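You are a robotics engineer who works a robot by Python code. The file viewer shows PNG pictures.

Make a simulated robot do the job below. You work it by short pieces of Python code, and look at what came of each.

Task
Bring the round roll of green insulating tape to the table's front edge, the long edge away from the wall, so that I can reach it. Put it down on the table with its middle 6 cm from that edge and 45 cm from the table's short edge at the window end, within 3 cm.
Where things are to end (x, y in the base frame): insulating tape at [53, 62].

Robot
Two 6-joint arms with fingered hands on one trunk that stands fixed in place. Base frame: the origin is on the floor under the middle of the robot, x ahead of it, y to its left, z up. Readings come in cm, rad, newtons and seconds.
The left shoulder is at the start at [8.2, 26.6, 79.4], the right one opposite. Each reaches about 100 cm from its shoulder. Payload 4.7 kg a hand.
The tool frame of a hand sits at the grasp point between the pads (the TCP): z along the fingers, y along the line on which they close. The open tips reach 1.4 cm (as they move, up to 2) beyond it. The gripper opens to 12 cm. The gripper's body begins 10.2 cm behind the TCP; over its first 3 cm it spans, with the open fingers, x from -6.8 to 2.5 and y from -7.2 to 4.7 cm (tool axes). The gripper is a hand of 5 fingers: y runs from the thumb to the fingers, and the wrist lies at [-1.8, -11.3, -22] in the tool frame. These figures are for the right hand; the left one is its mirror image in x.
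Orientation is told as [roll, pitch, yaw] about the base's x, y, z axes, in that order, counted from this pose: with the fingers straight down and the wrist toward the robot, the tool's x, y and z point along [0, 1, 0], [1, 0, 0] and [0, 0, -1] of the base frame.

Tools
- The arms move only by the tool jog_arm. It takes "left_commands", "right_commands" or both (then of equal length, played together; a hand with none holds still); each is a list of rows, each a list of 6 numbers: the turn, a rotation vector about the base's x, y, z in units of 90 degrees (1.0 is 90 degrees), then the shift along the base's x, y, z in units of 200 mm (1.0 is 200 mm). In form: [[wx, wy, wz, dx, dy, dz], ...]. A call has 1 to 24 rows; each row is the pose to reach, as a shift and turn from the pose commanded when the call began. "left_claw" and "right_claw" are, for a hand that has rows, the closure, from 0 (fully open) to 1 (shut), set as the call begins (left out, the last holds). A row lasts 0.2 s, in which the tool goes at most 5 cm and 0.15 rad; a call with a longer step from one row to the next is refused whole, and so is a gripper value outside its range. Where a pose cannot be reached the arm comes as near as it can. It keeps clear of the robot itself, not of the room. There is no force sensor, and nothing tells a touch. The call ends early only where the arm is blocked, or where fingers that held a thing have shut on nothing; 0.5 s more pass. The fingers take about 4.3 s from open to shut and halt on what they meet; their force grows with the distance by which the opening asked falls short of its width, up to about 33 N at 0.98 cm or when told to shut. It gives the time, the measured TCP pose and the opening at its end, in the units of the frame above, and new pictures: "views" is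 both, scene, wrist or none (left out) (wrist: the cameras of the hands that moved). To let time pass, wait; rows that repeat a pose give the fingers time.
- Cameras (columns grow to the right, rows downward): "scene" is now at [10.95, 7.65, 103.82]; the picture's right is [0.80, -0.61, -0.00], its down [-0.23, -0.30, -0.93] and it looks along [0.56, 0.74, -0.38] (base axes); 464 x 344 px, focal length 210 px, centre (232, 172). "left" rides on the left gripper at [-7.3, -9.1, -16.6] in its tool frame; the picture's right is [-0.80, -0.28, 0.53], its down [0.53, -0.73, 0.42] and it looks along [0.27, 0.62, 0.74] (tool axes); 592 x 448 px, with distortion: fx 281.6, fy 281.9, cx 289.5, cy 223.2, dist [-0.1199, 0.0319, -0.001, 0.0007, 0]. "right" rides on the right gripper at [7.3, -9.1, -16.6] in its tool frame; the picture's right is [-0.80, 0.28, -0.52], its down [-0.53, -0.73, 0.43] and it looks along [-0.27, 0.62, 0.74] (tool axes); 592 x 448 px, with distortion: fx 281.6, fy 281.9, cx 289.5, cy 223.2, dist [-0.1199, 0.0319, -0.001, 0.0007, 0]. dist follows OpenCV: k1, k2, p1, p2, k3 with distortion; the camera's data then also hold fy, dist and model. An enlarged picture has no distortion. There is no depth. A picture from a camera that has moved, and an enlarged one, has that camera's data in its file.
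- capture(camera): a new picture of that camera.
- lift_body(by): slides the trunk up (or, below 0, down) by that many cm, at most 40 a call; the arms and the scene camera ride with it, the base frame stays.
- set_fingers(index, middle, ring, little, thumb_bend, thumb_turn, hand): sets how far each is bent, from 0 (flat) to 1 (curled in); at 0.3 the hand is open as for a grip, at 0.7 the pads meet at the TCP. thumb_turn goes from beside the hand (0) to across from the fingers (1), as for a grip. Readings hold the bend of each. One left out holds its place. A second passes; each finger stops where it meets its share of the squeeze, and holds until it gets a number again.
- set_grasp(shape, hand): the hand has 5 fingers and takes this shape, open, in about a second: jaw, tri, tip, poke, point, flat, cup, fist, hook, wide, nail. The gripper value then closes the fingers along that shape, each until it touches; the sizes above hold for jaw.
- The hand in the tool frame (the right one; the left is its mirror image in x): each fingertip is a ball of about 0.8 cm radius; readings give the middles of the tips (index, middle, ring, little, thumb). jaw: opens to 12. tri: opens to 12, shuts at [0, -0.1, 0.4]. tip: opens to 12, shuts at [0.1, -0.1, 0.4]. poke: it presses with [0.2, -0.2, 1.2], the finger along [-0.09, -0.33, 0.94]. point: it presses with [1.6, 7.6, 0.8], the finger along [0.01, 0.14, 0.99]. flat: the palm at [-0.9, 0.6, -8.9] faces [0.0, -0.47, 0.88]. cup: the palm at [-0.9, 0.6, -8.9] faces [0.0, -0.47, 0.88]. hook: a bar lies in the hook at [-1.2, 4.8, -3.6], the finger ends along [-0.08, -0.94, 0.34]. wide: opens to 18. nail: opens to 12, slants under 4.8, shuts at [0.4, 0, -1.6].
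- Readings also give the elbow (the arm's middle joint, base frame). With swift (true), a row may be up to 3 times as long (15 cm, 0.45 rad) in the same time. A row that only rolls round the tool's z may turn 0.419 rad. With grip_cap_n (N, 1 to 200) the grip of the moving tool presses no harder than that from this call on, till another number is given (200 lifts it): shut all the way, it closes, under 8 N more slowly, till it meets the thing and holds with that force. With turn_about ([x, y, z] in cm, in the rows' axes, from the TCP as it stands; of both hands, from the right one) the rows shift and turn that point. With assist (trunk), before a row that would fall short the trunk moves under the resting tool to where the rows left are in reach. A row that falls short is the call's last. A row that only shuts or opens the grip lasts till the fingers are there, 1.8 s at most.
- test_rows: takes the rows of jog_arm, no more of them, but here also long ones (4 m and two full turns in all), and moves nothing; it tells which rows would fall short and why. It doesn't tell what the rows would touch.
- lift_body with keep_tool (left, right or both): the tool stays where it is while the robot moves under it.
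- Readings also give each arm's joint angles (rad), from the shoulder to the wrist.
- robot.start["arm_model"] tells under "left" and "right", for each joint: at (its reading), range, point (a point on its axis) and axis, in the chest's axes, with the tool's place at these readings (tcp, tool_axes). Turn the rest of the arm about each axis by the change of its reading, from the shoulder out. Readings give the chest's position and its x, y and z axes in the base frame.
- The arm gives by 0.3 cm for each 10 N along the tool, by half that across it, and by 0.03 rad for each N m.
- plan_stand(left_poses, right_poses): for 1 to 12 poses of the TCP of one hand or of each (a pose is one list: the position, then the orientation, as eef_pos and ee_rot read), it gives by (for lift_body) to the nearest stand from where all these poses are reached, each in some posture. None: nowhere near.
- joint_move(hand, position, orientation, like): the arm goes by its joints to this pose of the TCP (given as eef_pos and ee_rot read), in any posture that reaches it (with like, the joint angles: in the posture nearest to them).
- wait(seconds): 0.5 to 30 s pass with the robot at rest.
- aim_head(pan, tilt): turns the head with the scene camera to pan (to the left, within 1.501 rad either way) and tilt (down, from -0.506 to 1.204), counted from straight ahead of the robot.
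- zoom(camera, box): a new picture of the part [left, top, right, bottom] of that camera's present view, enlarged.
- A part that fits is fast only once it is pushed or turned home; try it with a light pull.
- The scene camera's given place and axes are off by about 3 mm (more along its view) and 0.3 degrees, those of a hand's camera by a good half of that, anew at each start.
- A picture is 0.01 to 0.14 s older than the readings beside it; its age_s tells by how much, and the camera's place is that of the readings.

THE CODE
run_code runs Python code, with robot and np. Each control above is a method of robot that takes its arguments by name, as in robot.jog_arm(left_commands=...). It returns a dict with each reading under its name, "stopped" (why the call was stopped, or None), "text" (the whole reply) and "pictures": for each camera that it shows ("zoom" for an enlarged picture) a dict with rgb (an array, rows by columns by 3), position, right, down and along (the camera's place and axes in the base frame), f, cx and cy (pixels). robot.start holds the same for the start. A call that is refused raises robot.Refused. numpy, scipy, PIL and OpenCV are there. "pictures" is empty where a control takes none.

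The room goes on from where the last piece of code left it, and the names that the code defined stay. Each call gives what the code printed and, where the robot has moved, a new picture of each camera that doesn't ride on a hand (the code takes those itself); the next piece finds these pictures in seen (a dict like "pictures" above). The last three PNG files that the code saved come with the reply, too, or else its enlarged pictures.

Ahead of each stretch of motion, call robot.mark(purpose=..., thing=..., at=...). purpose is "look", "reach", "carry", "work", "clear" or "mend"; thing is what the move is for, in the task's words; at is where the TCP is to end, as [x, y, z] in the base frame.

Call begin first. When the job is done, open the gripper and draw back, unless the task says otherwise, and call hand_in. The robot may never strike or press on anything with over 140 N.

Request:
begin()

```text
The code runs in /workdir/runs/start0.
time_s: 0.0
left_eef_pos: [39.57, 47.0, 100.65]
left_ee_rot: [-0.002, 0.002, -0.001]
left_gripper_width: 11.95
left_shape: jaw
left_bend: [0.3, 0.3, 0.3, 0.3, 0.3, 0.97]
left_fingertips: [[-0.77, 6.77, 0.32], [1.32, 6.81, 0.45], [3.34, 6.87, 0.01], [5.07, 6.71, -2.26], [0.07, -6.85, 0.28]]
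left_joint angles: [0.585, 2.372, 0.0, 1.798, 2.281, -1.337, 0.335]
left_elbow: [-0.51, 56.8, 108.49]
right_eef_pos: [70.21, 9.24, 102.26]
right_ee_rot: [-0.001, 0.002, 0.0]
right_gripper_width: 11.96
right_shape: jaw
right_bend: [0.3, 0.3, 0.3, 0.3, 0.3, 0.97]
right_fingertips: [[0.74, 6.81, 0.4], [-1.32, 6.8, 0.5], [-3.36, 6.91, -0.04], [-5.01, 6.75, -2.22], [0.02, -6.97, 0.27]]
right_joint angles: [2.047, 0.024, 0.0, 0.702, 0.197, -2.014, 0.545]
right_elbow: [44.12, -8.28, 99.46]
trunk travel left (down, up): [-26.7, 67.3]
chest position: [0.31, 0.09, 78.96]
chest axes: [[1.0, 0.0, -0.0032], [0.0, 1.0, -0.0025], [0.0032, 0.0025, 1.0]]
head pan, tilt: [0.922, 0.384]
at 0 s; pictures: scene
```

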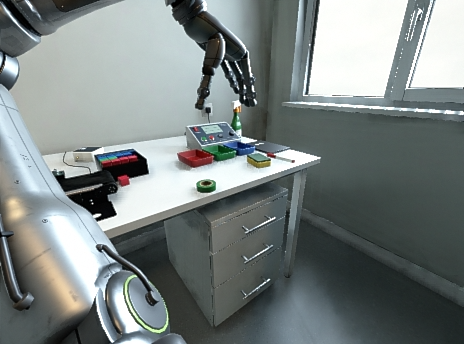

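```python
s=robot.start
for k,v in s.items():
    if k not in('pictures','text'): print(k,v)
p=s['pictures']['scene']
print({k:v for k,v in p.items() if k!='rgb'})
from PIL import Image
z=robot.zoom(camera='scene',box=[170,155,250,215])
print({k:v for k,v in z['pictures']['zoom'].items() if k!='rgb'}, z['pictures']['zoom']['rgb'].shape)
z2=robot.zoom(camera='scene',box=[100,90,340,270])
l=robot.capture(camera='left');r=robot.capture(camera='right')
Image.fromarray(z['pictures']['zoom']['rgb']).save('a.png')
Image.fromarray(z2['pictures']['zoom']['rgb']).save('b.png')
Image.fromarray(np.hstack([l['pictures']['left']['rgb'],r['pictures']['right']['rgb']])).save('c.png')
```

```text
stopped None
time_s 0.0
left_eef_pos [39.57, 47.0, 100.65]
left_ee_rot [-0.002, 0.002, -0.001]
left_gripper_width 11.95
left_shape jaw
left_bend [0.3, 0.3, 0.3, 0.3, 0.3, 0.97]
left_fingertips [[-0.77, 6.77, 0.32], [1.32, 6.81, 0.45], [3.34, 6.87, 0.01], [5.07, 6.71, -2.26], [0.07, -6.85, 0.28]]
left_joint angles [0.585, 2.372, 0.0, 1.798, 2.281, -1.337, 0.335]
left_elbow [-0.51, 56.8, 108.49]
right_eef_pos [70.21, 9.24, 102.26]
right_ee_rot [-0.001, 0.002, 0.0]
right_gripper_width 11.96
right_shape jaw
right_bend [0.3, 0.3, 0.3, 0.3, 0.3, 0.97]
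right_fingertips [[0.74, 6.81, 0.4], [-1.32, 6.8, 0.5], [-3.36, 6.91, -0.04], [-5.01, 6.75, -2.22], [0.02, -6.97, 0.27]]
right_joint angles [2.047, 0.024, 0.0, 0.702, 0.197, -2.014, 0.545]
right_elbow [44.12, -8.28, 99.46]
trunk travel left (down, up) [-26.7, 67.3]
chest position [0.31, 0.09, 78.96]
chest axes [[1.0, 0.0, -0.0032], [0.0, 1.0, -0.0025], [0.0032, 0.0025, 1.0]]
head pan, tilt [0.922, 0.384]
arm_model {'left': {'at': [0.58434, 2.3712, 0.0, 1.79734, 2.28184, -1.33745, 0.33528], 'range': [[-1.15192, 2.96706], [-0.40143, 2.56563], [0.0, 0.0], [0.03491, 2.51327], [-2.86234, 2.86234], [-2.00713, 2.00713], [-3.00197, 3.00197]], 'point': [[6.75, 18.93, 0.1], [7.98, 26.37, 0.48], [4.56, 35.57, 8.71], [-0.72, 56.51, 29.63], [8.14, 55.3, 35.92], [27.45, 48.17, 44.15], [30.78, 48.19, 39.78]], 'axis': [[0.001, -0.9546, -0.2979], [0.8324, -0.1644, 0.5293], [0.0, 0.0, 0.0], [0.4858, 0.676, -0.5541], [-0.871, 0.3215, -0.3715], [-0.2617, -0.9436, -0.2029], [-0.6059, -0.003, 0.7955]], 'slides': [False, False, False, False, False, False, False], 'tcp': [38.9, 46.47, 22.17], 'tool_axes': [[-0.0001, 1.0, 0.0037], [1.0, 0.0, 0.0052], [0.0052, 0.0037, -1.0]]}, 'right': {'at': [2.0471, 0.02531, 0.0, 0.70145, 0.19722, -2.01376, 0.54489], 'range': [[-1.15192, 2.96706], [-0.40143, 2.56563], [0.0, 0.0], [0.03491, 2.51327], [-2.86234, 2.86234], [-2.00713, 2.00713], [-3.00197, 3.00197]], 'point': [[6.75, -19.33, 0.01], [8.72, -25.93, 3.11], [19.66, -20.95, 7.53], [43.7, -8.49, 20.59], [50.33, -3.47, 27.68], [58.2, 6.84, 45.66], [61.53, 6.86, 41.28]], 'axis': [[-0.0009, -0.9561, 0.2931], [0.4612, -0.2605, -0.8482], [0.0, 0.0, 0.0], [0.2398, -0.8838, 0.4018], [0.3549, 0.4651, 0.811], [0.4122, -0.8565, 0.3107], [0.6061, 0.0031, -0.7954]], 'slides': [False, False, False, False, False, False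, False], 'tcp': [69.66, 8.72, 23.69], 'tool_axes': [[0.0001, 1.0, 0.004], [1.0, -0.0001, 0.0053], [0.0053, 0.004, -1.0]]}}
{'position': array([ 10.95,   7.65, 103.82]), 'right': array([ 0.796 , -0.6053, -0.001 ]), 'down': array([-0.2301, -0.301 , -0.9254]), 'along': array([ 0.5598,  0.7369, -0.3789]), 'f': 210.4, 'cx': 232.0, 'cy': 172.0, 'age_s': 0.026}
{'position': array([ 10.95,   7.65, 103.82]), 'right': array([ 0.796 , -0.6053, -0.001 ]), 'down': array([-0.2301, -0.301 , -0.9254]), 'along': array([ 0.5598,  0.7369, -0.3789]), 'f': 1206.0, 'cx': 358.1, 'cy': 97.5, 'age_s': 0.026} (344, 464, 3)
at 0 s; pictures: a.png, b.png, c.png
```

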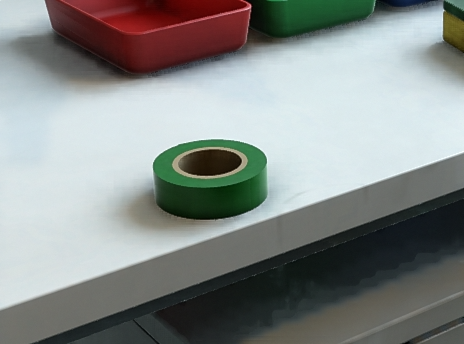

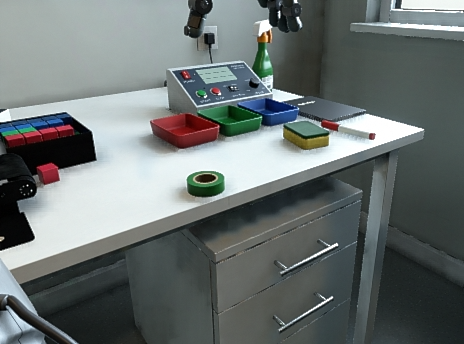

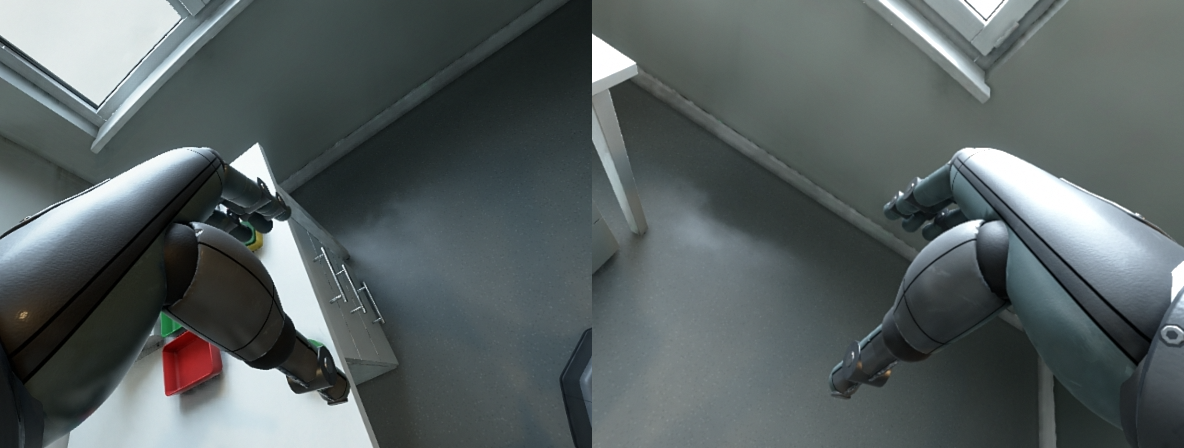

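```python
import cv2
def Z(cam,box,name=None):
    z=robot.zoom(camera=cam,box=box)['pictures']['zoom']
    if name: Image.fromarray(z['rgb']).resize((z['rgb'].shape[1]*2,z['rgb'].shape[0]*2),Image.LANCZOS).save(name)
    return z
def info(p): return {k:v for k,v in p.items() if k!='rgb'}
zs=Z('scene',[270,130,350,190],'a.png')
zl=Z('left',[210,115,310,190],'b.png')
zr=Z('right',[0,25,100,100],'c.png')
for z in(zs,zl,zr): print(info(z),z['rgb'].shape)
print(info(l['pictures']['left']))
```

```text
{'position': array([ 10.95,   7.65, 103.82]), 'right': array([ 0.796 , -0.6053, -0.001 ]), 'down': array([-0.2301, -0.301 , -0.9254]), 'along': array([ 0.5598,  0.7369, -0.3789]), 'f': 1206.0, 'cx': -215.2, 'cy': 240.8, 'age_s': 0.026} (344, 464, 3)
{'position': array([ 30.4 ,  39.75, 117.1 ]), 'right': array([-0.2808, -0.8046, -0.5232]), 'down': array([-0.733 ,  0.5317, -0.4242]), 'along': array([ 0.6196,  0.2643, -0.7391]), 'f': 1626.2, 'cx': 471.6, 'cy': 641.5, 'age_s': 0.035} (450, 592, 3)
{'position': array([ 61.27,  16.56, 118.86]), 'right': array([ 0.2805, -0.8035,  0.5251]), 'down': array([-0.733 , -0.5326, -0.4233]), 'along': array([ 0.6198, -0.2662, -0.7383]), 'f': 1363.9, 'cx': 1581.7, 'cy': 1084.2, 'age_s': 0.033} (450, 592, 3)
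{'position': array([ 30.4 ,  39.75, 117.1 ]), 'right': array([-0.2808, -0.8046, -0.5232]), 'down': array([-0.733 ,  0.5317, -0.4242]), 'along': array([ 0.6196,  0.2643, -0.7391]), 'f': 281.6, 'cx': 289.5, 'cy': 223.2, 'fy': 281.9, 'dist': array([-0.1199,  0.0319, -0.001 ,  0.0007,  0.    ]), 'model': 'radial', 'age_s': 0.035}
at 0 s; pictures: a.png, b.png, c.png
```

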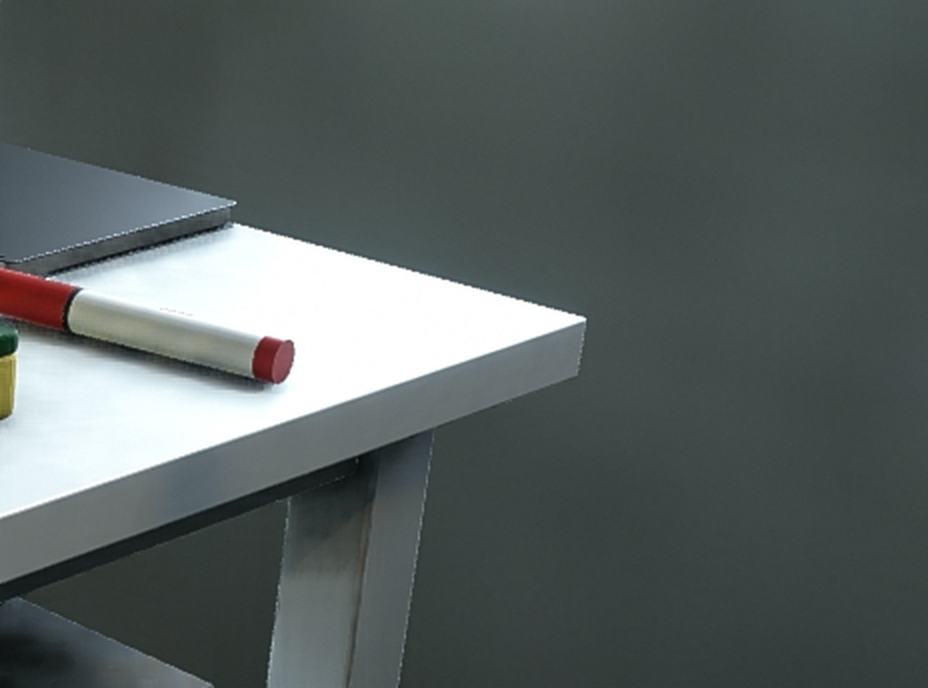

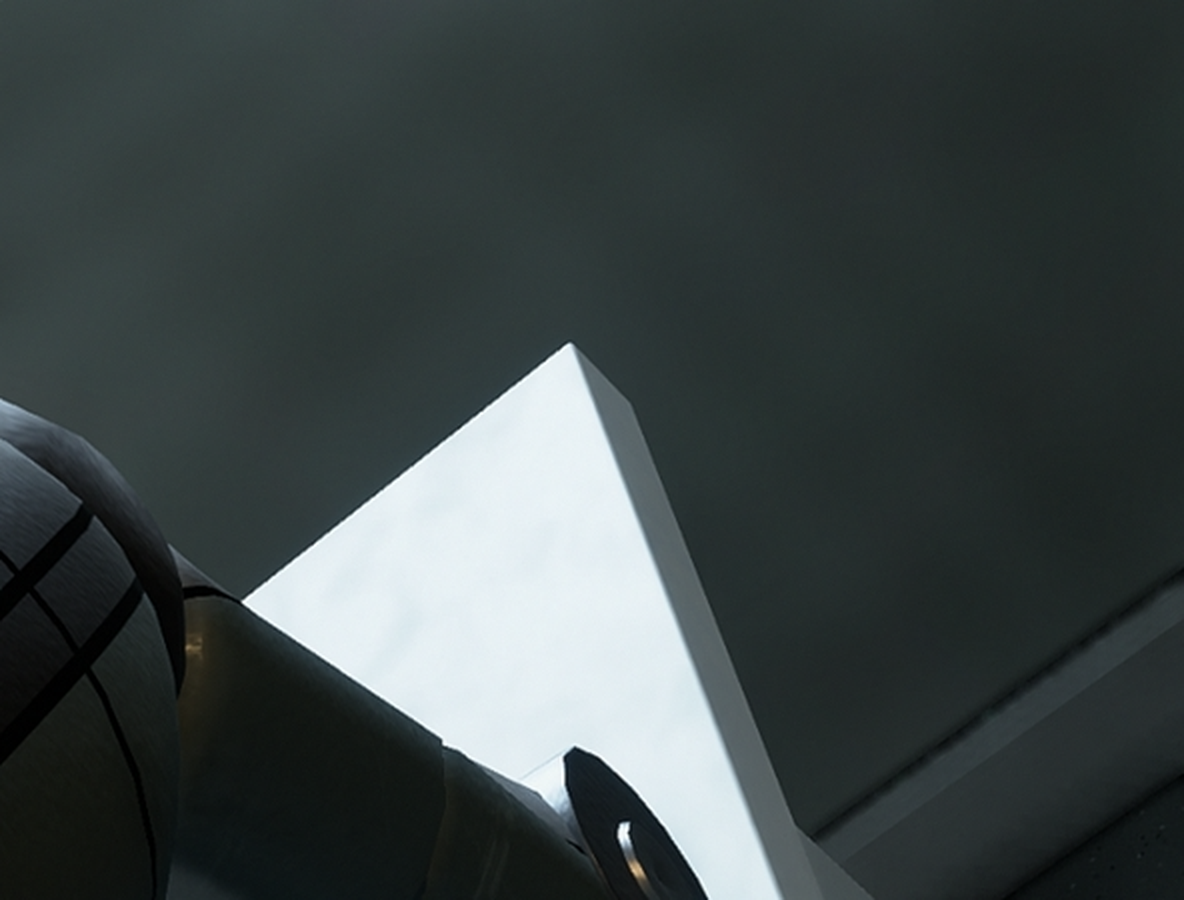

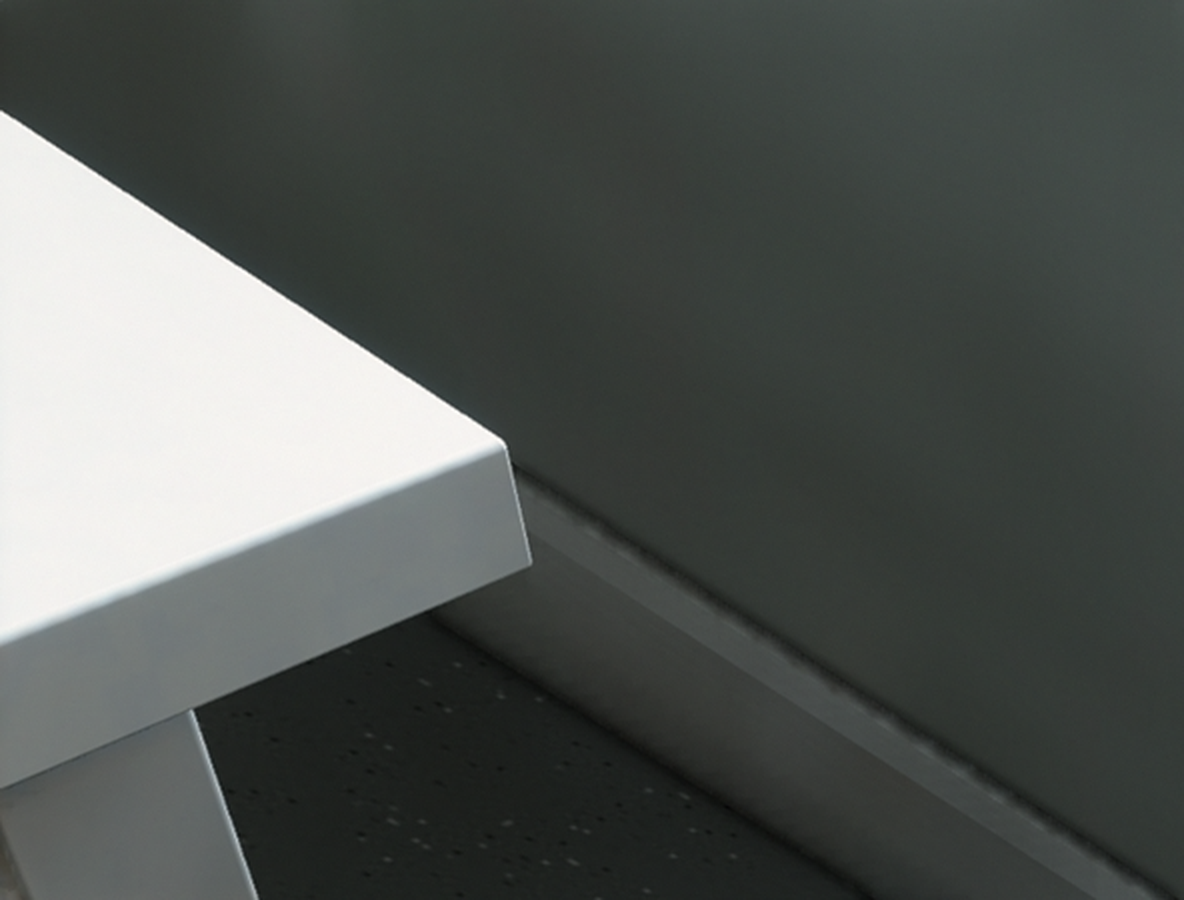

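```python
def ray(p,u,v):
    if 'dist' in p:
        K=np.array([[p['f'],0,p['cx']],[0,p['fy'],p['cy']],[0,0,1]])
        x,y=cv2.undistortPoints(np.array([[[u,v]]],float),K,np.array(p['dist'],float))[0,0]
    else: x=(u-p['cx'])/p['f'];y=(v-p['cy'])/p['f']
    d=p['along']+x*p['right']+y*p['down']
    return np.array(p['position']),d/np.linalg.norm(d)
def tri(rs):
    A=np.zeros((3,3));b=np.zeros(3)
    for o,d in rs:
        M=np.eye(3)-np.outer(d,d);A+=M;b+=M@o
    P=np.linalg.solve(A,b)
    return P,[np.linalg.norm(np.cross(P-o,d)) for o,d in rs]
def onz(p,u,v,z):
    o,d=ray(p,u,v);return o+d*(z-o[2])/d[2]
def proj(p,P):
    q=np.array(P)-p['position'];x=q@p['right']/(q@p['along']);y=q@p['down']/(q@p['along'])
    if 'dist' in p:
        k1,k2,p1,p2,k3=p['dist'];r2=x*x+y*y;f=1+k1*r2+k2*r2*r2
        x,y=x*f+2*p1*x*y+p2*(r2+2*x*x),y*f+p1*(r2+2*y*y)+2*p2*x*y
    return np.stack([p['cx']+p['f']*x,p['cy']+p.get('fy',p['f'])*y],-1)
C,e=tri([ray(zs,586/2,319/2),ray(zl,570/2,343/2),ray(zr,504/2,443/2)]);print(C,e)
H=C[2]
zt=Z('scene',[170,155,250,215]);zb=Z('scene',[100,90,340,270])
print('edge',onz(zs,0,518/2,H),onz(zt,0,311,H),onz(zt,463,153,H),onz(zl,780/2,899/2,H),onz(zr,0,643/2,H))
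print('short',onz(zs,240/2,225/2,H),onz(zl,245/2,600/2,H),onz(zr,0,55,H))
print('tape bottom front',onz(zt,212,219,H))
zt2=Z('scene',[186,171,226,201],'a.png');print(info(zt2))
zl2=Z('left',[260,310,380,400],'b.png')
zb2=Z('scene',[20,120,180,240],'c.png')
```

```text
[98.57663022 55.89682433 73.34945993] [np.float64(0.05821779384356823), np.float64(0.20493204592294545), np.float64(0.19784339048929472)]
edge [65.09054726 56.05221873 73.34945993] [26.83089075 56.14792341 73.34945993] [55.65024896 56.10506948 73.34945993] [77.94427814 55.71822179 73.34945993] [90.13685811 56.04237823 73.34945993]
short [98.38184344 72.84842468 73.34945993] [98.2435203  66.2238958  73.34945993] [98.80156656 63.82751649 73.34945993]
tape bottom front [39.36627193 57.99665323 73.34945993]
{'position': array([ 10.95,   7.65, 103.82]), 'right': array([ 0.796 , -0.6053, -0.001 ]), 'down': array([-0.2301, -0.301 , -0.9254]), 'along': array([ 0.5598,  0.7369, -0.3789]), 'f': 2412.1, 'cx': 530.1, 'cy': 11.5, 'age_s': 0.026}
at 0 s; pictures: a.png, b.png, c.png
```

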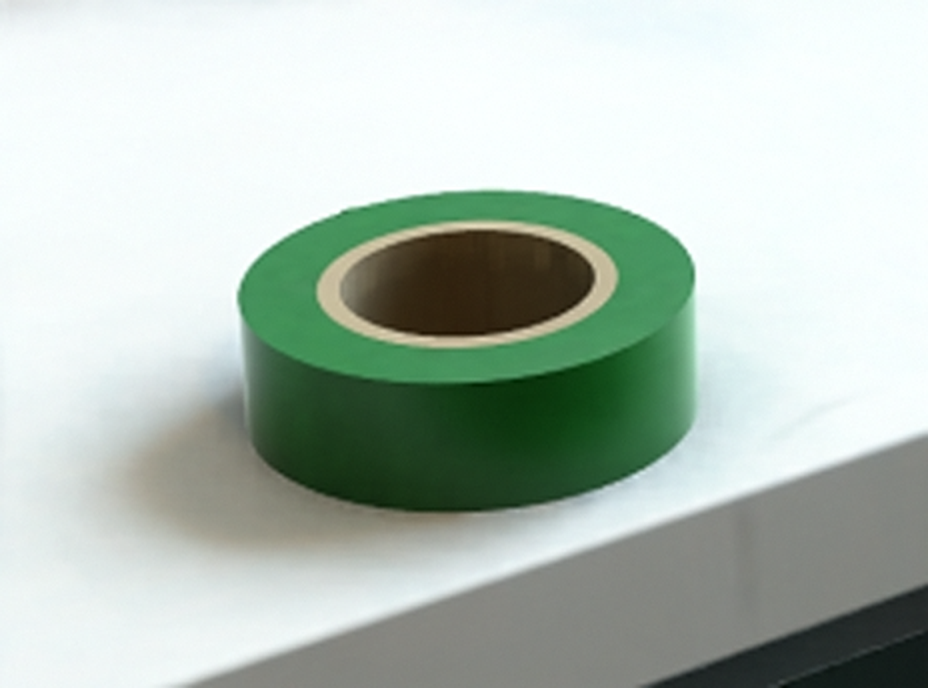

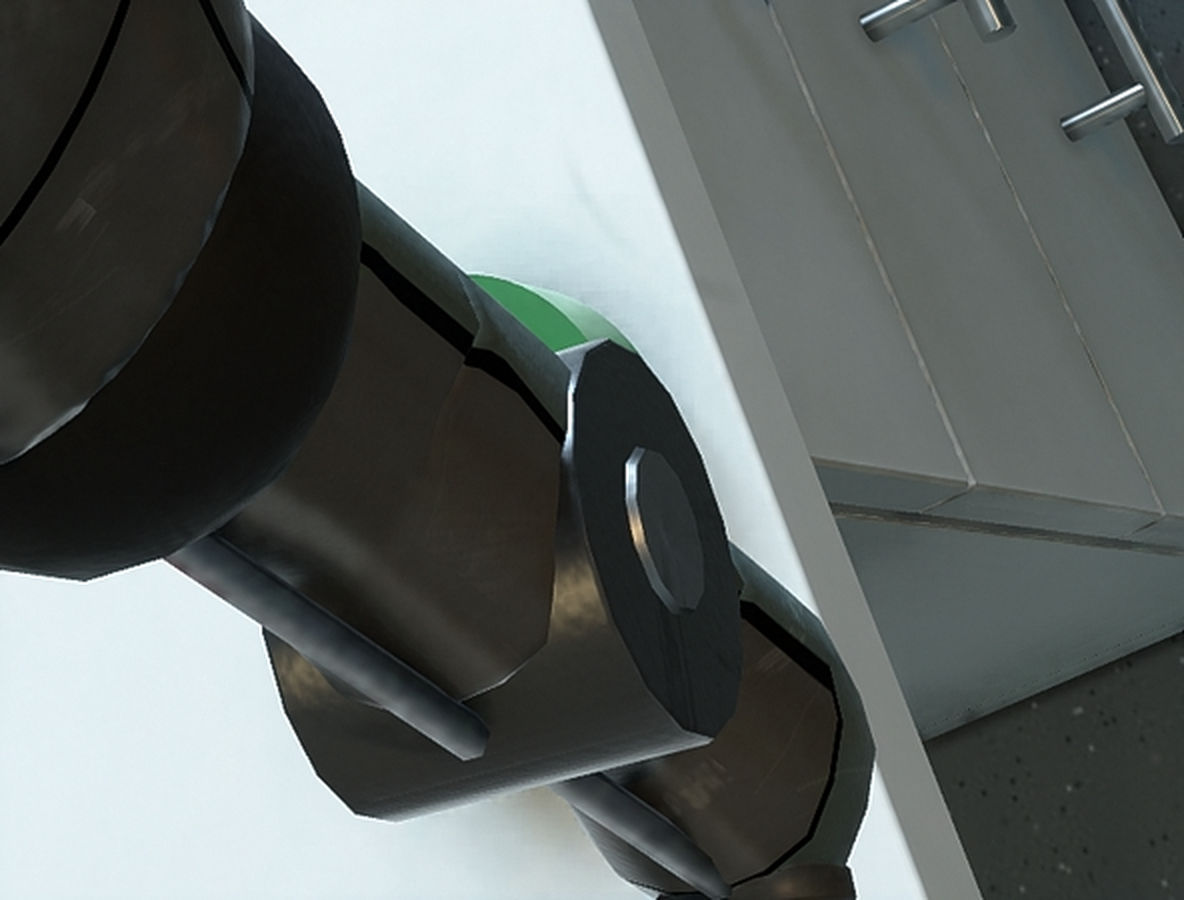

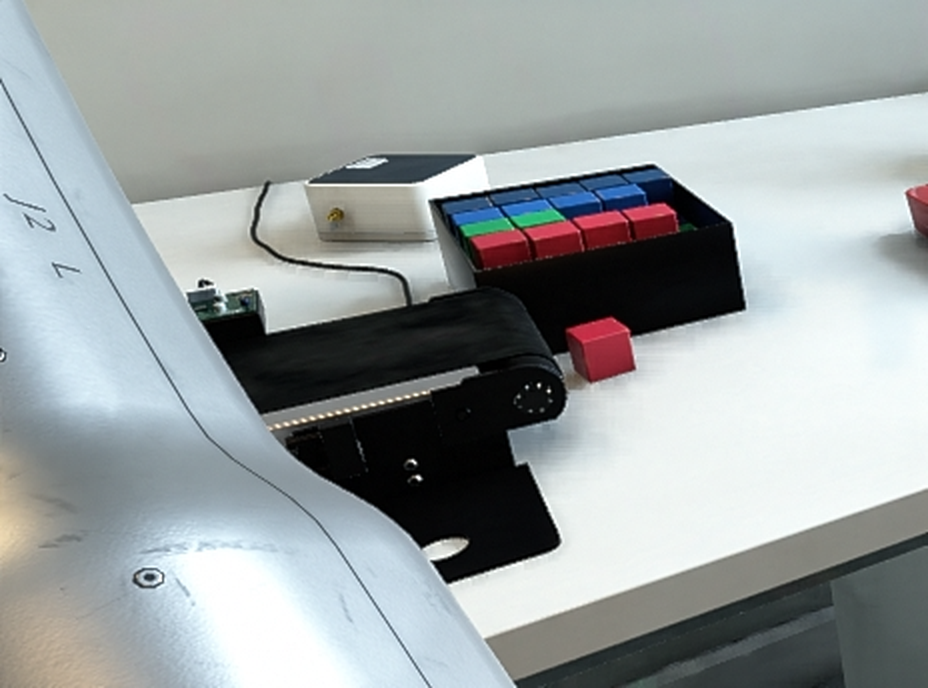

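```python
from scipy.optimize import least_squares
top=np.array([(238,298),(695,272),(490,190),(450,383),(300,358),(620,349),(340,211),(640,219)])/2
bot=np.array([(460,511),(300,484),(640,473),(560,501),(380,507)])/2
def res(x):
    r=[np.linalg.norm(onz(zt2,u,v,H+x[3])[:2]-x[:2])-x[2] for u,v in top]
    r+=[np.linalg.norm(onz(zt2,u,v,H)[:2]-x[:2])-x[2] for u,v in bot]
    return r
f=least_squares(res,[40,60,3,2]);print(f.x,np.round(f.fun,2))
T=f.x
for uv in[(480,275),(540,298),(585,340)]: 
    P=onz(zl2,uv[0]/2,uv[1]/2,H+T[3]);print(P,np.linalg.norm(P[:2]-T[:2]))
for n,uv in dict(red_l=(181,149),red_r=(218,141),green=(228,137),sponge_f=(304,150),sponge_l=(284,140),sponge_r=(329,146),cube=(45,184),box=(96,161),conv=(34,240)).items():
    print(n,onz(zb,*uv,H).round(1))
for yaw in(0,0.3,0.6,0.9,1.2,1.57):
    try:
        o=robot.plan_stand(left_poses=[[T[0],T[1],H+1.6,0,0,yaw],[53.3,62,H+1.6,0,0,yaw],[53.3,62,H+15,0,0,yaw]]);print(yaw,o['text'])
    except Exception as e: print(e)
```

```text
[40.89814438 60.6031223   3.10689753  1.9351982 ] [ 0.02  0.03 -0.02  0.01 -0.03 -0.01  0.05 -0.07 -0.05 -0.01  0.05  0.03
 -0.02]
[43.1713983  58.60760574 75.28465813] 3.0248586325561804
[42.38777506 57.68293697 75.28465813] 3.2781827133142807
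[41.46708822 57.15641    75.28465813] 3.4933540872706104
red_l [46.2 79.7 73.3]
red_r [55.  79.2 73.3]
green [58.3 80.  73.3]
sponge_f [66.3 63.6 73.3]
sponge_l [67.1 70.8 73.3]
sponge_r [72.2 62.1 73.3]
cube [19.8 79.  73.3]
box [30.  84.  73.3]
conv [14.9 61.5 73.3]
0 by: 40.0
0.3 by: 30.0
0.6 by: 30.0
0.9 by: 30.0
1.2 by: 40.0
1.57 by: 50.0
at 0 s; pictures: scene
```

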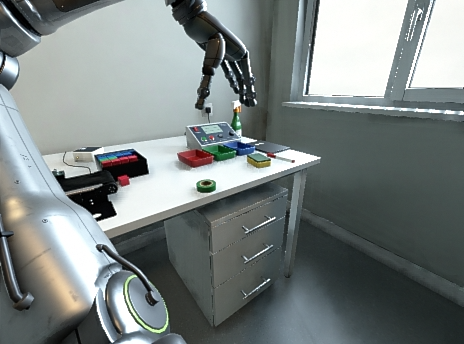

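```python
from scipy.spatial.transform import Rotation as Ro
M=s['arm_model']['left']
at=np.array(M['at']);rng=np.array(M['range']);pts=np.array(M['point']);axs=np.array(M['axis'])
R0=np.array([[0,1,0],[1,0,0],[0,0,-1]],float).T
def fk(q,ch=np.array(s['chest position']),cax=np.array(s['chest axes'])):
    R=np.eye(3);t=np.zeros(3);P=[]
    for i in range(7):
        P.append(R@pts[i]+t)
        if i==2: continue
        Ri=Ro.from_rotvec(axs[i]/np.linalg.norm(axs[i])*(q[i]-at[i])).as_matrix()
        t=t+R@(pts[i]-Ri@pts[i]);R=R@Ri
    tcp=R@np.array(M['tcp'])+t;A=R@np.array(M['tool_axes']).T
    return ch+cax.T@tcp,cax.T@A,ch+np.array(P)@cax
print(fk(at))
def Rof(rpy): return Ro.from_euler('xyz',rpy).as_matrix()@R0
idx=[0,1,3,4,5,6]
def ik(p,R,q0,lift=0):
    ch=np.array(s['chest position'])+[0,0,lift]
    def r(x):
        q=np.zeros(7);q[idx]=x;a,A,_=fk(q,ch)
        return np.r_[a-p,20*Ro.from_matrix(A@R.T).as_rotvec()]
    f=least_squares(r,np.clip(np.array(q0)[idx],rng[idx,0]+1e-3,rng[idx,1]-1e-3),bounds=(rng[idx,0],rng[idx,1]))
    q=np.zeros(7);q[idx]=f.x
    return q,np.linalg.norm(f.fun),fk(q,ch)[2]
np.set_printoptions(precision=2,suppress=True,linewidth=160)
G=np.array([T[0],T[1],H+1.6]);D=np.array([53.3,62,H+1.6]);P0=np.array(s['left_eef_pos'])
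for lift in(0,10,20,30,40):
  for yaw in(0,0.3,0.6,0.9):
    q=at
    for a in np.linspace(0,1,6): q,e,Pj=ik(P0+[0,0,lift*(1-a)]+(G-P0)*a,Rof([0,0,yaw*a]),q,lift)
    q2,e2,Pj2=ik(D,Rof([0,0,yaw]),q,lift)
    print(lift,yaw,q,round(e,2),Pj[3],'|',q2,round(e2,2))
```

```text
(array([ 39.280944,  46.615425, 100.889345]), array([[-8.81600000e-05,  1.00001664e+00,  2.00000000e-03],
       [ 1.00000925e+00,  1.30000000e-05,  1.20000000e-03],
       [ 1.20032000e-03,  2.00000000e-03, -1.00002589e+00]]), array([[  7.06032 ,  19.02025 ,  78.991075],
       [  8.291536,  26.4612  ,  79.348539],
       [  4.897872,  35.681775,  87.566483],
       [ -0.315184,  56.674075, 108.451029],
       [  8.564944,  55.4798  , 114.715702],
       [ 27.90128 ,  48.370375, 122.901735],
       [ 31.217296,  48.37945 , 118.521029]]))
0 0 [ 0.24  1.92  0.    1.81  1.82 -1.41  0.29] 8.14 [10.2  66.42 94.46] | [ 0.12  1.92  0.    1.72  1.81 -1.02  0.21] 0.54
0 0.3 [ 0.29  1.92  0.    1.98  1.59 -1.51  0.77] 7.51 [10.18 66.39 94.56] | [ 0.15  1.92  0.    1.83  1.57 -1.1   0.67] 0.24
0 0.6 [ 0.3   1.92  0.    2.09  1.45 -1.63  1.16] 6.06 [10.17 66.39 94.58] | [ 0.42  1.67  0.    1.9   1.26 -1.57  0.98] 0.0
0 0.9 [ 0.3   1.92  0.    2.16  1.39 -1.74  1.49] 4.13 [10.18 66.4  94.56] | [ 0.6   1.47  0.    1.92  1.04 -1.97  1.18] 0.0
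10 0 [-0.06  1.92  0.    1.93  1.69 -1.1   0.38] 8.25 [ 10.29  66.72 103.49] | [-0.15  1.92  0.    1.82  1.71 -0.73  0.28] 0.22
10 0.3 [-0.03  1.92  0.    2.13  1.36 -1.24  0.97] 7.44 [ 10.29  66.7  103.56] | [-0.03  1.83  0.    1.92  1.36 -0.96  0.79] 0.0
10 0.6 [-0.03  1.92  0.    2.24  1.21 -1.4   1.39] 5.77 [ 10.29  66.71 103.55] | [ 0.2   1.61  0.    1.98  1.12 -1.42  1.08] 0.0
10 0.9 [-0.03  1.92  0.    2.28  1.18 -1.52  1.69] 3.72 [ 10.29  66.71 103.55] | [ 0.37  1.42  0.    2.    0.94 -1.81  1.27] 0.0
20 0 [-0.42  1.92  0.    2.03  1.39 -0.67  0.58] 6.05 [ 10.    67.06 112.42] | [-0.04  1.55  0.    1.85  1.34 -0.92  0.34] 0.0
20 0.3 [-0.41  1.92  0.    2.21  0.95 -0.9   1.28] 5.12 [ 10.    67.06 112.42] | [ 0.01  1.51  0.    1.94  1.08 -1.11  0.77] 0.0
20 0.6 [-0.4   1.92  0.    2.29  0.85 -1.09  1.65] 3.39 [  9.99  67.06 112.42] | [ 0.11  1.39  0.    2.    0.89 -1.41  1.06] 0.0
20 0.9 [-0.38  1.92  0.    2.31  0.88 -1.23  1.9 ] 1.39 [ 10.02  67.04 112.47] | [ 0.23  1.26  0.    2.01  0.74 -1.74  1.25] 0.0
30 0 [-0.8   1.92  0.    2.05  0.4  -0.26  1.44] 0.56 [  9.27  67.35 121.47] | [-1.12  2.53  0.    1.86 -0.68 -0.4   3.  ] 2.72
30 0.3 [-0.71  1.84  0.    2.16  0.47 -0.57  1.57] 0.0 [  7.28  68.08 119.23] | [-0.01  1.24  0.    1.89  0.87 -1.13  0.67] 0.0
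30 0.6 [-0.47  1.58  0.    2.23  0.62 -1.03  1.49] 0.0 [  3.53  69.25 109.66] | [ 0.05  1.16  0.    1.94  0.67 -1.38  0.96] 0.0
30 0.9 [-0.28  1.39  0.    2.27  0.62 -1.45  1.57] 0.0 [  4.01  68.57 101.19] | [ 0.13  1.05  0.    1.96  0.51 -1.65  1.17] 0.0
40 0 [-0.44  1.27  0.    1.95  0.93 -0.67  0.39] 0.0 [ -1.13  67.06 107.47] | [-0.03  1.06  0.    1.68  0.99 -0.95  0.1 ] 0.0
40 0.3 [-0.41  1.22  0.    2.04  0.63 -0.87  0.84] 0.0 [ -1.33  66.28 105.17] | [-0.03  1.01  0.    1.77  0.71 -1.07  0.53] 0.0
40 0.6 [-0.35  1.13  0.    2.1   0.47 -1.15  1.12] 0.0 [ -0.6   64.89 101.39] | [ 0.01  0.94  0.    1.82  0.49 -1.28  0.84] 0.0
40 0.9 [-0.26  1.02  0.    2.13  0.36 -1.45  1.32] 0.0 [ 1.27 62.9  97.04] | [ 0.07  0.86  0.    1.83  0.32 -1.5   1.07] 0.0
at 0 s; pictures: none, as the robot has not moved
```

```python
qs=np.array([0.2,1.5,0,2.1,1.0,-1.5,1.3])
for lift in(0,5,10,15,20,25,30,35):
  for yaw in(0.6,0.8,1.0,1.2,1.4,1.6):
    q,e,Pj=ik(G,Rof([0,0,yaw]),qs,lift)
    q1,e1,Pj1=ik(G+[0,0,7],Rof([0,0,yaw]),qs,lift)
    q2,e2,Pj2=ik(D,Rof([0,0,yaw]),qs,lift)
    if e<1: print(lift,yaw,q,round(e,2),Pj[3],'| up',q1[[1,5]],round(e1,2),'| D',q2[[1,5]],round(e2,2),Pj2[3])
print(onz(zb2,550/2,548/2,H),onz(zb2,520/2,470/2,H))
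for z in(78,80,82,84): print(z,onz(zb2,530/2,360/2,z),onz(zb2,490/2,290/2,z))
```

```text
0 1.4 [ 0.29  1.92  0.    2.17  1.42 -1.9   1.93] 0.59 [10.19 66.41 94.53] | up [ 2.05 -1.86] 0.0 | D [ 1.53 -2.01] 4.31 [18.3  68.06 80.88]
0 1.6 [ 0.05  2.19  0.    2.12  1.58 -1.64  2.13] 0.0 [  9.77  61.23 104.01] | up [ 2.28 -1.67] 0.0 | D [ 1.56 -2.01] 6.09 [17.16 68.26 81.93]
5 1.4 [ 0.14  1.92  0.    2.22  1.36 -1.79  2.02] 0.6 [10.28 66.55 99.07] | up [ 1.92 -1.93] 0.45 | D [ 1.45 -2.01] 3.69 [18.7  67.94 82.41]
5 1.6 [-0.09  2.2   0.    2.17  1.52 -1.53  2.23] 0.0 [ 11.31  61.28 108.68] | up [ 2.21 -1.66] 0.0 | D [ 1.49 -2.01] 5.48 [17.67 68.22 83.45]
10 1.4 [-0.01  1.92  0.    2.26  1.27 -1.67  2.1 ] 0.17 [ 10.29  66.7  103.59] | up [ 1.92 -1.83] 0.65 | D [ 1.37 -2.01] 3.19 [18.98 67.49 83.42]
10 1.6 [-0.28  2.27  0.    2.2   1.45 -1.35  2.34] 0.0 [ 14.17  59.74 115.  ] | up [ 2.19 -1.58] 0.0 | D [ 1.4  -2.01] 5.02 [18.07 67.85 84.43]
15 1.2 [-0.19  1.92  0.    2.3   1.11 -1.48  2.03] 0.69 [ 10.22  66.86 108.05] | up [ 1.92 -1.67] 1.81 | D [ 1.24 -2.01] 0.8 [20.01 66.09 83.14]
15 1.4 [ 0.04  1.65  0.    2.29  1.09 -1.88  2.05] 0.0 [10.78 69.1  97.39] | up [ 1.92 -1.72] 0.4 | D [ 1.27 -2.01] 2.75 [19.17 66.56 83.96]
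15 1.6 [ 0.1   1.59  0.    2.26  1.13 -2.01  2.18] 0.96 [11.69 69.15 95.  ] | up [ 2.23 -1.43] 0.0 | D [ 1.3  -2.01] 4.61 [18.37 67.   84.94]
20 1.0 [-0.37  1.92  0.    2.32  0.91 -1.27  1.98] 0.71 [ 10.03  67.04 112.5 ] | up [ 1.92 -1.47] 2.51 | D [ 1.21 -1.84] 0.0 [17.6  65.98 85.65]
20 1.2 [-0.14  1.66  0.    2.32  0.94 -1.64  1.94] 0.0 [  8.63  69.22 102.34] | up [ 1.92 -1.54] 1.1 | D [ 1.13 -2.01] 0.24 [20.   64.48 83.46]
20 1.4 [ 0.03  1.45  0.    2.29  0.91 -1.98  1.98] 0.0 [10.82 68.95 94.05] | up [ 1.74 -1.81] 0.0 | D [ 1.16 -2.01] 2.24 [19.31 64.97 84.16]
25 0.8 [-0.57  1.92  0.    2.29  0.68 -1.02  1.94] 0.1 [  9.73  67.2  116.98] | up [ 1.92 -1.25] 2.7 | D [ 1.2 -1.6] 0.0 [14.27 66.11 89.11]
25 1.0 [-0.27  1.58  0.    2.31  0.76 -1.47  1.77] 0.0 [  6.34  69.37 103.91] | up [ 1.92 -1.33] 1.32 | D [ 1.12 -1.79] 0.0 [16.68 64.54 86.51]
25 1.2 [-0.12  1.41  0.    2.3   0.75 -1.77  1.81] 0.0 [ 7.8  68.78 96.87] | up [ 1.85 -1.48] 0.0 | D [ 1.04 -1.97] 0.0 [19.23 62.75 84.35]
25 1.4 [-0.01  1.29  0.    2.27  0.73 -2.01  1.88] 0.08 [10.04 67.6  92.1 ] | up [ 1.53 -1.95] 0.0 | D [ 1.03 -2.01] 1.52 [19.51 62.61 84.26]
30 0.6 [-0.47  1.58  0.    2.23  0.62 -1.03  1.49] 0.0 [  3.53  69.25 109.66] | up [ 1.92 -0.98] 2.22 | D [ 1.16 -1.38] 0.0 [11.69 65.63 92.04]
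30 0.8 [-0.34  1.45  0.    2.26  0.63 -1.32  1.54] 0.0 [  3.54  68.95 103.91] | up [ 1.92 -1.09] 0.96 | D [ 1.09 -1.56] 0.0 [13.51 64.29 89.71]
30 1.0 [-0.23  1.33  0.    2.27  0.61 -1.58  1.61] 0.0 [ 4.73 68.05 98.63] | up [ 1.73 -1.37] 0.0 | D [ 1.02 -1.74] 0.0 [15.69 62.66 87.52]
30 1.2 [-0.13  1.22  0.    2.26  0.58 -1.81  1.69] 0.0 [ 6.69 66.72 94.13] | up [ 1.5  -1.74] 0.0 | D [ 0.95 -1.89] 0.0 [18.04 60.9  85.72]
30 1.4 [-0.04  1.13  0.    2.23  0.54 -2.01  1.77] 0.04 [ 8.97 65.23 90.69] | up [ 1.35 -2.01] 0.0 | D [ 0.91 -2.01] 0.43 [19.87 59.58 84.71]
35 0.6 [-0.38  1.32  0.    2.18  0.55 -1.14  1.27] 0.0 [  0.83  67.72 103.79] | up [ 1.78 -0.91] 0.0 | D [ 1.05 -1.34] 0.0 [11.09 63.5  92.68]
35 0.8 [-0.31  1.23  0.    2.2   0.5  -1.37  1.38] 0.0 [ 1.78 66.71 99.99] | up [ 1.57 -1.26] 0.0 | D [ 0.99 -1.5 ] 0.0 [12.72 62.08 90.71]
35 1.0 [-0.23  1.14  0.    2.21  0.46 -1.59  1.48] 0.0 [ 3.35 65.38 96.26] | up [ 1.42 -1.55] 0.0 | D [ 0.92 -1.66] 0.0 [14.7  60.46 88.9 ]
35 1.2 [-0.15  1.06  0.    2.2   0.41 -1.79  1.57] 0.0 [ 5.38 63.85 92.99] | up [ 1.29 -1.8 ] 0.0 | D [ 0.87 -1.81] 0.0 [16.9  58.77 87.43]
35 1.4 [-0.07  0.99  0.    2.17  0.37 -1.96  1.67] 0.0 [ 7.66 62.28 90.38] | up [ 1.2  -2.01] 0.1 | D [ 0.82 -1.94] 0.0 [19.18 57.15 86.42]
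[14.66 61.71 73.35] [14.8  70.11 73.35]
78 [16.53 72.43 78.  ] [16.43 84.4  78.  ]
80 [16.1  67.41 80.  ] [16.01 78.45 80.  ]
82 [15.67 62.4  82.  ] [15.58 72.51 82.  ]
84 [15.24 57.38 84.  ] [15.16 66.56 84.  ]
at 0 s; pictures: none, as the robot has not moved
```

```python
def chk(seq,q=at,n=5):
    for (p0,y0,l0),(p1,y1,l1) in zip(seq[:-1],seq[1:]):
        for a in np.linspace(0,1,n+1)[1:]:
            p=np.array(p0)*(1-a)+np.array(p1)*a;y=y0*(1-a)+y1*a;l=l0*(1-a)+l1*a
            q,e,Pj=ik(p,Rof([0,0,y]),q,l);print(p,round(y,2),round(l),q,round(e,2),Pj[3])
        print()
A=[52,56,88];Y=0.45
chk([(P0,0,0),(A,Y,0),(A,Y,40),(G+[0,0,6],Y,40),(G,Y,40),(D+[0,0,4],Y-.15,40),(D,Y-.15,40),(D+[0,-3,16],Y-.15,40)])
```

```text
[42.06 48.8  98.12] 0.09 0 [ 0.53  2.32  0.    1.82  2.17 -1.31  0.44] 0.0 [  1.6   58.03 107.48]
[44.54 50.6  95.59] 0.18 0 [ 0.46  2.3   0.    1.83  2.08 -1.26  0.53] 0.0 [  3.12  58.56 107.18]
[47.03 52.4  93.06] 0.27 0 [ 0.36  2.3   0.    1.83  2.01 -1.19  0.61] 0.0 [  4.61  58.46 107.49]
[49.51 54.2  90.53] 0.36 0 [ 0.24  2.32  0.    1.82  1.96 -1.11  0.69] 0.0 [  6.3   57.7  108.41]
[52. 56. 88.] 0.45 0 [ 0.1   2.37  0.    1.79  1.94 -1.01  0.77] 0.0 [  8.46  56.4  109.7 ]

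[52. 56. 88.] 0.45 8 [ 0.08  2.22  0.    1.94  1.69 -0.99  0.97] 0.0 [  9.33  60.45 113.11]
[52. 56. 88.] 0.45 16 [-0.05  2.15  0.    2.05  1.47 -0.91  1.14] 0.0 [ 10.79  62.36 118.2 ]
[52. 56. 88.] 0.45 24 [-0.35  2.25  0.    2.1   1.2  -0.66  1.44] 0.0 [ 14.69  60.4  127.95]
[52. 56. 88.] 0.45 32 [-0.69  2.43  0.    2.1   0.64 -0.45  2.09] 0.0 [ 22.66  56.36 136.93]
[52. 56. 88.] 0.45 40 [-0.99  2.57  0.    2.05 -0.03 -0.48  2.83] 1.04 [ 29.79  53.95 141.47]

[49.78 56.92 86.59] 0.45 40 [-1.04  2.57  0.    2.07 -0.05 -0.53  2.85] 0.18 [ 30.31  54.29 140.38]
[47.56 57.84 85.18] 0.45 40 [-1.08  2.53  0.    2.09 -0.1  -0.58  2.85] 0.0 [ 29.57  55.73 139.2 ]
[45.34 58.76 83.77] 0.45 40 [-1.12  2.48  0.    2.11 -0.15 -0.62  2.85] 0.0 [ 28.45  57.34 137.98]
[43.12 59.68 82.36] 0.45 40 [-1.15  2.43  0.    2.11 -0.2  -0.64  2.83] 0.24 [ 26.94  58.99 136.91]
[40.9  60.6  80.95] 0.45 40 [-1.15  2.34  0.    2.12 -0.22 -0.62  2.75] 1.08 [ 23.94  61.15 136.18]

[40.9  60.6  79.75] 0.45 40 [-1.15  2.33  0.    2.11 -0.22 -0.59  2.75] 2.17 [ 23.77  61.26 136.13]
[40.9  60.6  78.55] 0.45 40 [-1.15  2.33  0.    2.1  -0.22 -0.57  2.75] 3.27 [ 23.58  61.38 136.08]
[40.9  60.6  77.35] 0.45 40 [-1.15  2.32  0.    2.09 -0.22 -0.55  2.74] 4.38 [ 23.36  61.52 136.03]
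[40.9  60.6  76.15] 0.45 40 [-1.15  2.32  0.    2.09 -0.22 -0.53  2.74] 5.49 [ 23.13  61.67 135.96]
[40.9  60.6  74.95] 0.45 40 [-1.15  2.31  0.    2.08 -0.22 -0.51  2.73] 6.61 [ 22.87  61.83 135.89]

[43.38 60.88 75.75] 0.42 40 [-1.15  2.38  0.    2.04 -0.24 -0.49  2.8 ] 6.33 [ 25.4   60.14 136.55]
[45.86 61.16 76.55] 0.39 40 [-1.15  2.44  0.    2.   -0.27 -0.46  2.87] 6.08 [ 27.52  58.53 137.04]
[48.34 61.44 77.35] 0.36 40 [-1.15  2.5   0.    1.96 -0.31 -0.43  2.93] 5.89 [ 29.29  57.02 137.4 ]
[50.82 61.72 78.15] 0.33 40 [-1.15  2.55  0.    1.91 -0.35 -0.41  3.  ] 5.76 [ 30.79  55.62 137.67]
[53.3  62.   78.95] 0.3 40 [-1.15  2.57  0.    1.88 -0.37 -0.41  3.  ] 5.85 [ 31.32  55.1  137.75]

[53.3  62.   78.15] 0.3 40 [-1.15  2.57  0.    1.89 -0.37 -0.41  3.  ] 6.57 [ 31.32  55.1  137.75]
[53.3  62.   77.35] 0.3 40 [-1.15  2.57  0.    1.89 -0.37 -0.4   3.  ] 7.3 [ 31.32  55.1  137.75]
[53.3  62.   76.55] 0.3 40 [-1.15  2.57  0.    1.89 -0.37 -0.4   3.  ] 8.03 [ 31.32  55.1  137.75]
[53.3  62.   75.75] 0.3 40 [-1.15  2.57  0.    1.89 -0.37 -0.39  3.  ] 8.77 [ 31.32  55.1  137.75]
[53.3  62.   74.95] 0.3 40 [-1.15  2.57  0.    1.89 -0.37 -0.39  3.  ] 9.52 [ 31.32  55.1  137.75]

[53.3  61.4  78.15] 0.3 40 [-1.15  2.57  0.    1.9  -0.38 -0.42  3.  ] 6.55 [ 31.32  55.1  137.75]
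[53.3  60.8  81.35] 0.3 40 [-1.15  2.57  0.    1.91 -0.38 -0.47  3.  ] 3.84 [ 31.32  55.1  137.75]
[53.3  60.2  84.55] 0.3 40 [-1.11  2.57  0.    1.91 -0.36 -0.43  3.  ] 1.69 [ 30.99  54.81 138.71]
[53.3  59.6  87.75] 0.3 40 [-1.04  2.55  0.    1.9  -0.32 -0.35  2.97] 0.0 [ 30.    54.74 140.13]
[53.3  59.   90.95] 0.3 40 [-0.92  2.49  0.    1.94 -0.02 -0.3   2.62] 0.0 [ 26.79  55.97 142.01]
at 0 s; pictures: none, as the robot has not moved
```

```python
for Y,Y2 in((1.57,1.2),(1.65,1.3)):
    chk([(P0,0,0),(G+[0,-1,10],Y,0),(G,Y,0),(G+[0,0,3],Y,0),(D+[0,0,3],Y2,0),(D,Y2,0),(D+[0,-5,16],Y2,0)],n=4)
    print('======')
```

```text
[39.9  50.15 96.72] 0.39 0 [ 0.63  2.27  0.    1.93  1.98 -1.47  0.81] 0.0 [  1.21  59.49 105.68]
[40.23 53.3  92.8 ] 0.78 0 [ 0.56  2.24  0.    2.01  1.8  -1.59  1.22] 0.0 [  2.73  60.14 105.2 ]
[40.57 56.45 88.87] 1.18 0 [ 0.39  2.28  0.    2.03  1.73 -1.65  1.59] 0.0 [  4.44  58.92 106.94]
[40.9  59.6  84.95] 1.57 0 [ 0.15  2.35  0.    1.98  1.75 -1.65  1.92] 0.0 [  7.55  56.78 109.36]

[40.9  59.85 82.45] 1.57 0 [ 0.15  2.3   0.    2.02  1.7  -1.66  1.97] 0.0 [  8.    58.32 107.74]
[40.9  60.1  79.95] 1.57 0 [ 0.13  2.25  0.    2.06  1.65 -1.67  2.02] 0.0 [  8.5   59.76 106.04]
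[40.9  60.35 77.45] 1.57 0 [ 0.11  2.2   0.    2.1   1.61 -1.67  2.06] 0.0 [  9.01  61.04 104.35]
[40.9  60.6  74.95] 1.57 0 [ 0.08  2.16  0.    2.13  1.56 -1.67  2.1 ] 0.0 [  9.51  62.09 102.81]

[40.9 60.6 75.7] 1.57 0 [ 0.09  2.16  0.    2.12  1.57 -1.67  2.09] 0.0 [  9.35  61.92 103.08]
[40.9  60.6  76.45] 1.57 0 [ 0.1   2.17  0.    2.11  1.58 -1.68  2.08] 0.0 [  9.19  61.72 103.39]
[40.9 60.6 77.2] 1.57 0 [ 0.12  2.18  0.    2.1   1.59 -1.68  2.06] 0.0 [  9.03  61.48 103.75]
[40.9  60.6  77.95] 1.57 0 [ 0.13  2.19  0.    2.09  1.61 -1.69  2.05] 0.0 [  8.87  61.21 104.13]

[44.   60.95 77.95] 1.48 0 [-0.01  2.31  0.    2.02  1.63 -1.47  1.95] 0.0 [ 10.43  58.05 107.83]
[47.1  61.3  77.95] 1.38 0 [-0.11  2.4   0.    1.95  1.66 -1.3   1.85] 0.0 [ 12.47  55.54 110.03]
[50.2  61.65 77.95] 1.29 0 [-0.21  2.47  0.    1.87  1.7  -1.15  1.74] 0.0 [ 14.72  53.42 111.38]
[53.3  62.   77.95] 1.2 0 [-0.29  2.53  0.    1.79  1.76 -1.02  1.62] 0.0 [ 17.09  51.6  112.13]

[53.3 62.  77.2] 1.2 0 [-0.31  2.53  0.    1.8   1.75 -1.01  1.64] 0.0 [ 17.34  51.7  111.97]
[53.3  62.   76.45] 1.2 0 [-0.32  2.53  0.    1.81  1.73 -0.99  1.65] 0.0 [ 17.59  51.79 111.82]
[53.3 62.  75.7] 1.2 0 [-0.33  2.53  0.    1.82  1.72 -0.98  1.67] 0.0 [ 17.87  51.86 111.66]
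[53.3  62.   74.95] 1.2 0 [-0.34  2.53  0.    1.83  1.7  -0.97  1.69] 0.0 [ 18.15  51.92 111.51]

[53.3  60.75 78.95] 1.2 0 [-0.28  2.56  0.    1.8   1.79 -1.02  1.62] 0.0 [ 17.01  50.54 112.93]
[53.3  59.5  82.95] 1.2 0 [-0.19  2.57  0.    1.77  1.85 -1.08  1.55] 0.66 [ 15.09  50.15 113.76]
[53.3  58.25 86.95] 1.2 0 [-0.11  2.57  0.    1.75  1.9  -1.12  1.49] 1.61 [ 13.1   49.98 114.31]
[53.3  57.   90.95] 1.2 0 [-0.04  2.57  0.    1.72  1.94 -1.16  1.43] 2.77 [ 11.21  49.87 114.68]

======
[39.9  50.15 96.72] 0.41 0 [ 0.62  2.28  0.    1.93  1.98 -1.46  0.83] 0.0 [  1.08  59.19 106.01]
[40.23 53.3  92.8 ] 0.82 0 [ 0.54  2.27  0.    2.01  1.81 -1.58  1.26] 0.0 [  2.47  59.31 106.19]
[40.57 56.45 88.87] 1.24 0 [ 0.34  2.33  0.    2.02  1.75 -1.63  1.64] 0.0 [  4.52  57.64 108.36]
[40.9  59.6  84.95] 1.65 0 [ 0.1   2.4   0.    1.96  1.79 -1.64  1.98] 0.0 [  8.27  55.41 110.64]

[40.9  59.85 82.45] 1.65 0 [ 0.09  2.35  0.    2.    1.75 -1.64  2.03] 0.0 [  8.7   56.79 109.31]
[40.9  60.1  79.95] 1.65 0 [ 0.07  2.31  0.    2.04  1.71 -1.63  2.08] 0.0 [  9.19  58.04 107.97]
[40.9  60.35 77.45] 1.65 0 [ 0.04  2.27  0.    2.08  1.66 -1.62  2.12] 0.0 [  9.72  59.12 106.7 ]
[40.9  60.6  74.95] 1.65 0 [-0.    2.24  0.    2.11  1.62 -1.6   2.17] 0.0 [ 10.3   59.96 105.61]

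[40.9 60.6 75.7] 1.65 0 [ 0.01  2.25  0.    2.1   1.63 -1.61  2.15] 0.0 [ 10.1   59.84 105.8 ]
[40.9  60.6  76.45] 1.65 0 [ 0.03  2.25  0.    2.09  1.64 -1.62  2.14] 0.0 [  9.9   59.68 106.01]
[40.9 60.6 77.2] 1.65 0 [ 0.04  2.26  0.    2.07  1.65 -1.63  2.12] 0.0 [  9.72  59.49 106.26]
[40.9  60.6  77.95] 1.65 0 [ 0.05  2.27  0.    2.06  1.66 -1.63  2.11] 0.0 [  9.54  59.29 106.53]

[44.   60.95 77.95] 1.56 0 [-0.06  2.37  0.    2.    1.69 -1.45  2.01] 0.0 [ 11.47  56.35 109.43]
[47.1  61.3  77.95] 1.48 0 [-0.16  2.45  0.    1.92  1.71 -1.29  1.91] 0.0 [ 13.67  53.95 111.19]
[50.2  61.65 77.95] 1.39 0 [-0.25  2.52  0.    1.85  1.75 -1.16  1.8 ] 0.0 [ 16.    51.92 112.23]
[53.3  62.   77.95] 1.3 0 [-0.32  2.57  0.    1.77  1.8  -1.04  1.69] 0.17 [ 18.09  50.51 112.59]

[53.3 62.  77.2] 1.3 0 [-0.34  2.57  0.    1.78  1.79 -1.03  1.71] 0.14 [ 18.38  50.55 112.45]
[53.3  62.   76.45] 1.3 0 [-0.35  2.57  0.    1.79  1.78 -1.02  1.72] 0.13 [ 18.68  50.6  112.31]
[53.3 62.  75.7] 1.3 0 [-0.36  2.57  0.    1.8   1.76 -1.01  1.74] 0.12 [ 18.97  50.65 112.16]
[53.3  62.   74.95] 1.3 0 [-0.38  2.57  0.    1.81  1.75 -0.99  1.76] 0.12 [ 19.27  50.69 112.  ]

[53.3  60.75 78.95] 1.3 0 [-0.28  2.57  0.    1.79  1.81 -1.05  1.69] 0.64 [ 17.19  50.39 112.98]
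[53.3  59.5  82.95] 1.3 0 [-0.2   2.57  0.    1.77  1.85 -1.11  1.63] 1.38 [ 15.14  50.16 113.74]
[53.3  58.25 86.95] 1.3 0 [-0.12  2.57  0.    1.75  1.9  -1.16  1.57] 2.33 [ 13.16  49.98 114.29]
[53.3  57.   90.95] 1.3 0 [-0.04  2.57  0.    1.72  1.94 -1.19  1.52] 3.48 [ 11.28  49.87 114.67]

======
at 0 s; pictures: none, as the robot has not moved
```

```python
from scipy.interpolate import CubicSpline
cur=dict(p=P0.copy(),yaw=0.0)
def ease(n):
    t=np.linspace(0,1,n+1)[1:];return 0.5-0.5*np.cos(np.pi*t)
def rows_of(ps,ys):
    return [[0,0,float((y-cur['yaw'])/(np.pi/2))]+[float(v) for v in (np.array(p)-cur['p'])/20] for p,y in zip(ps,ys)]
def bez(c,a):
    c=[np.array(x,float) for x in c]
    while len(c)>1: c=[(1-a)*u+a*v for u,v in zip(c[:-1],c[1:])]
    return c[0]
PRE=np.array([41.1,60.5,81.0]);Y=1.55
a=ease(18)
ps=[bez([P0,[40.8,59,92],PRE],x) for x in a];ys=Y*a
rows=rows_of(ps,ys)
t=robot.test_rows(left_commands=rows+rows_of([G+[0,0,.5],G+[0,0,4],D+[0,0,4],D,[48,58,90]],[Y,Y,1.1,1.1,.9]));print(t['text'])
```

```text
left hand would fall short: row 9, 10 (row 9: the arm can't take that pose from this posture; short by 0.9 cm and 0.052 rad; another posture of the arm reaches the last pose; with assist the robot looks for a place from which the rows are in reach)
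left fingertips at the last pose, as now bent (base frame): [[52.6, 62.8, 89.7], [51.1, 64.0, 89.6], [49.6, 65.3, 90.1], [48.0, 66.3, 92.3], [43.6, 52.5, 89.8]]
at 0 s; pictures: scene
```

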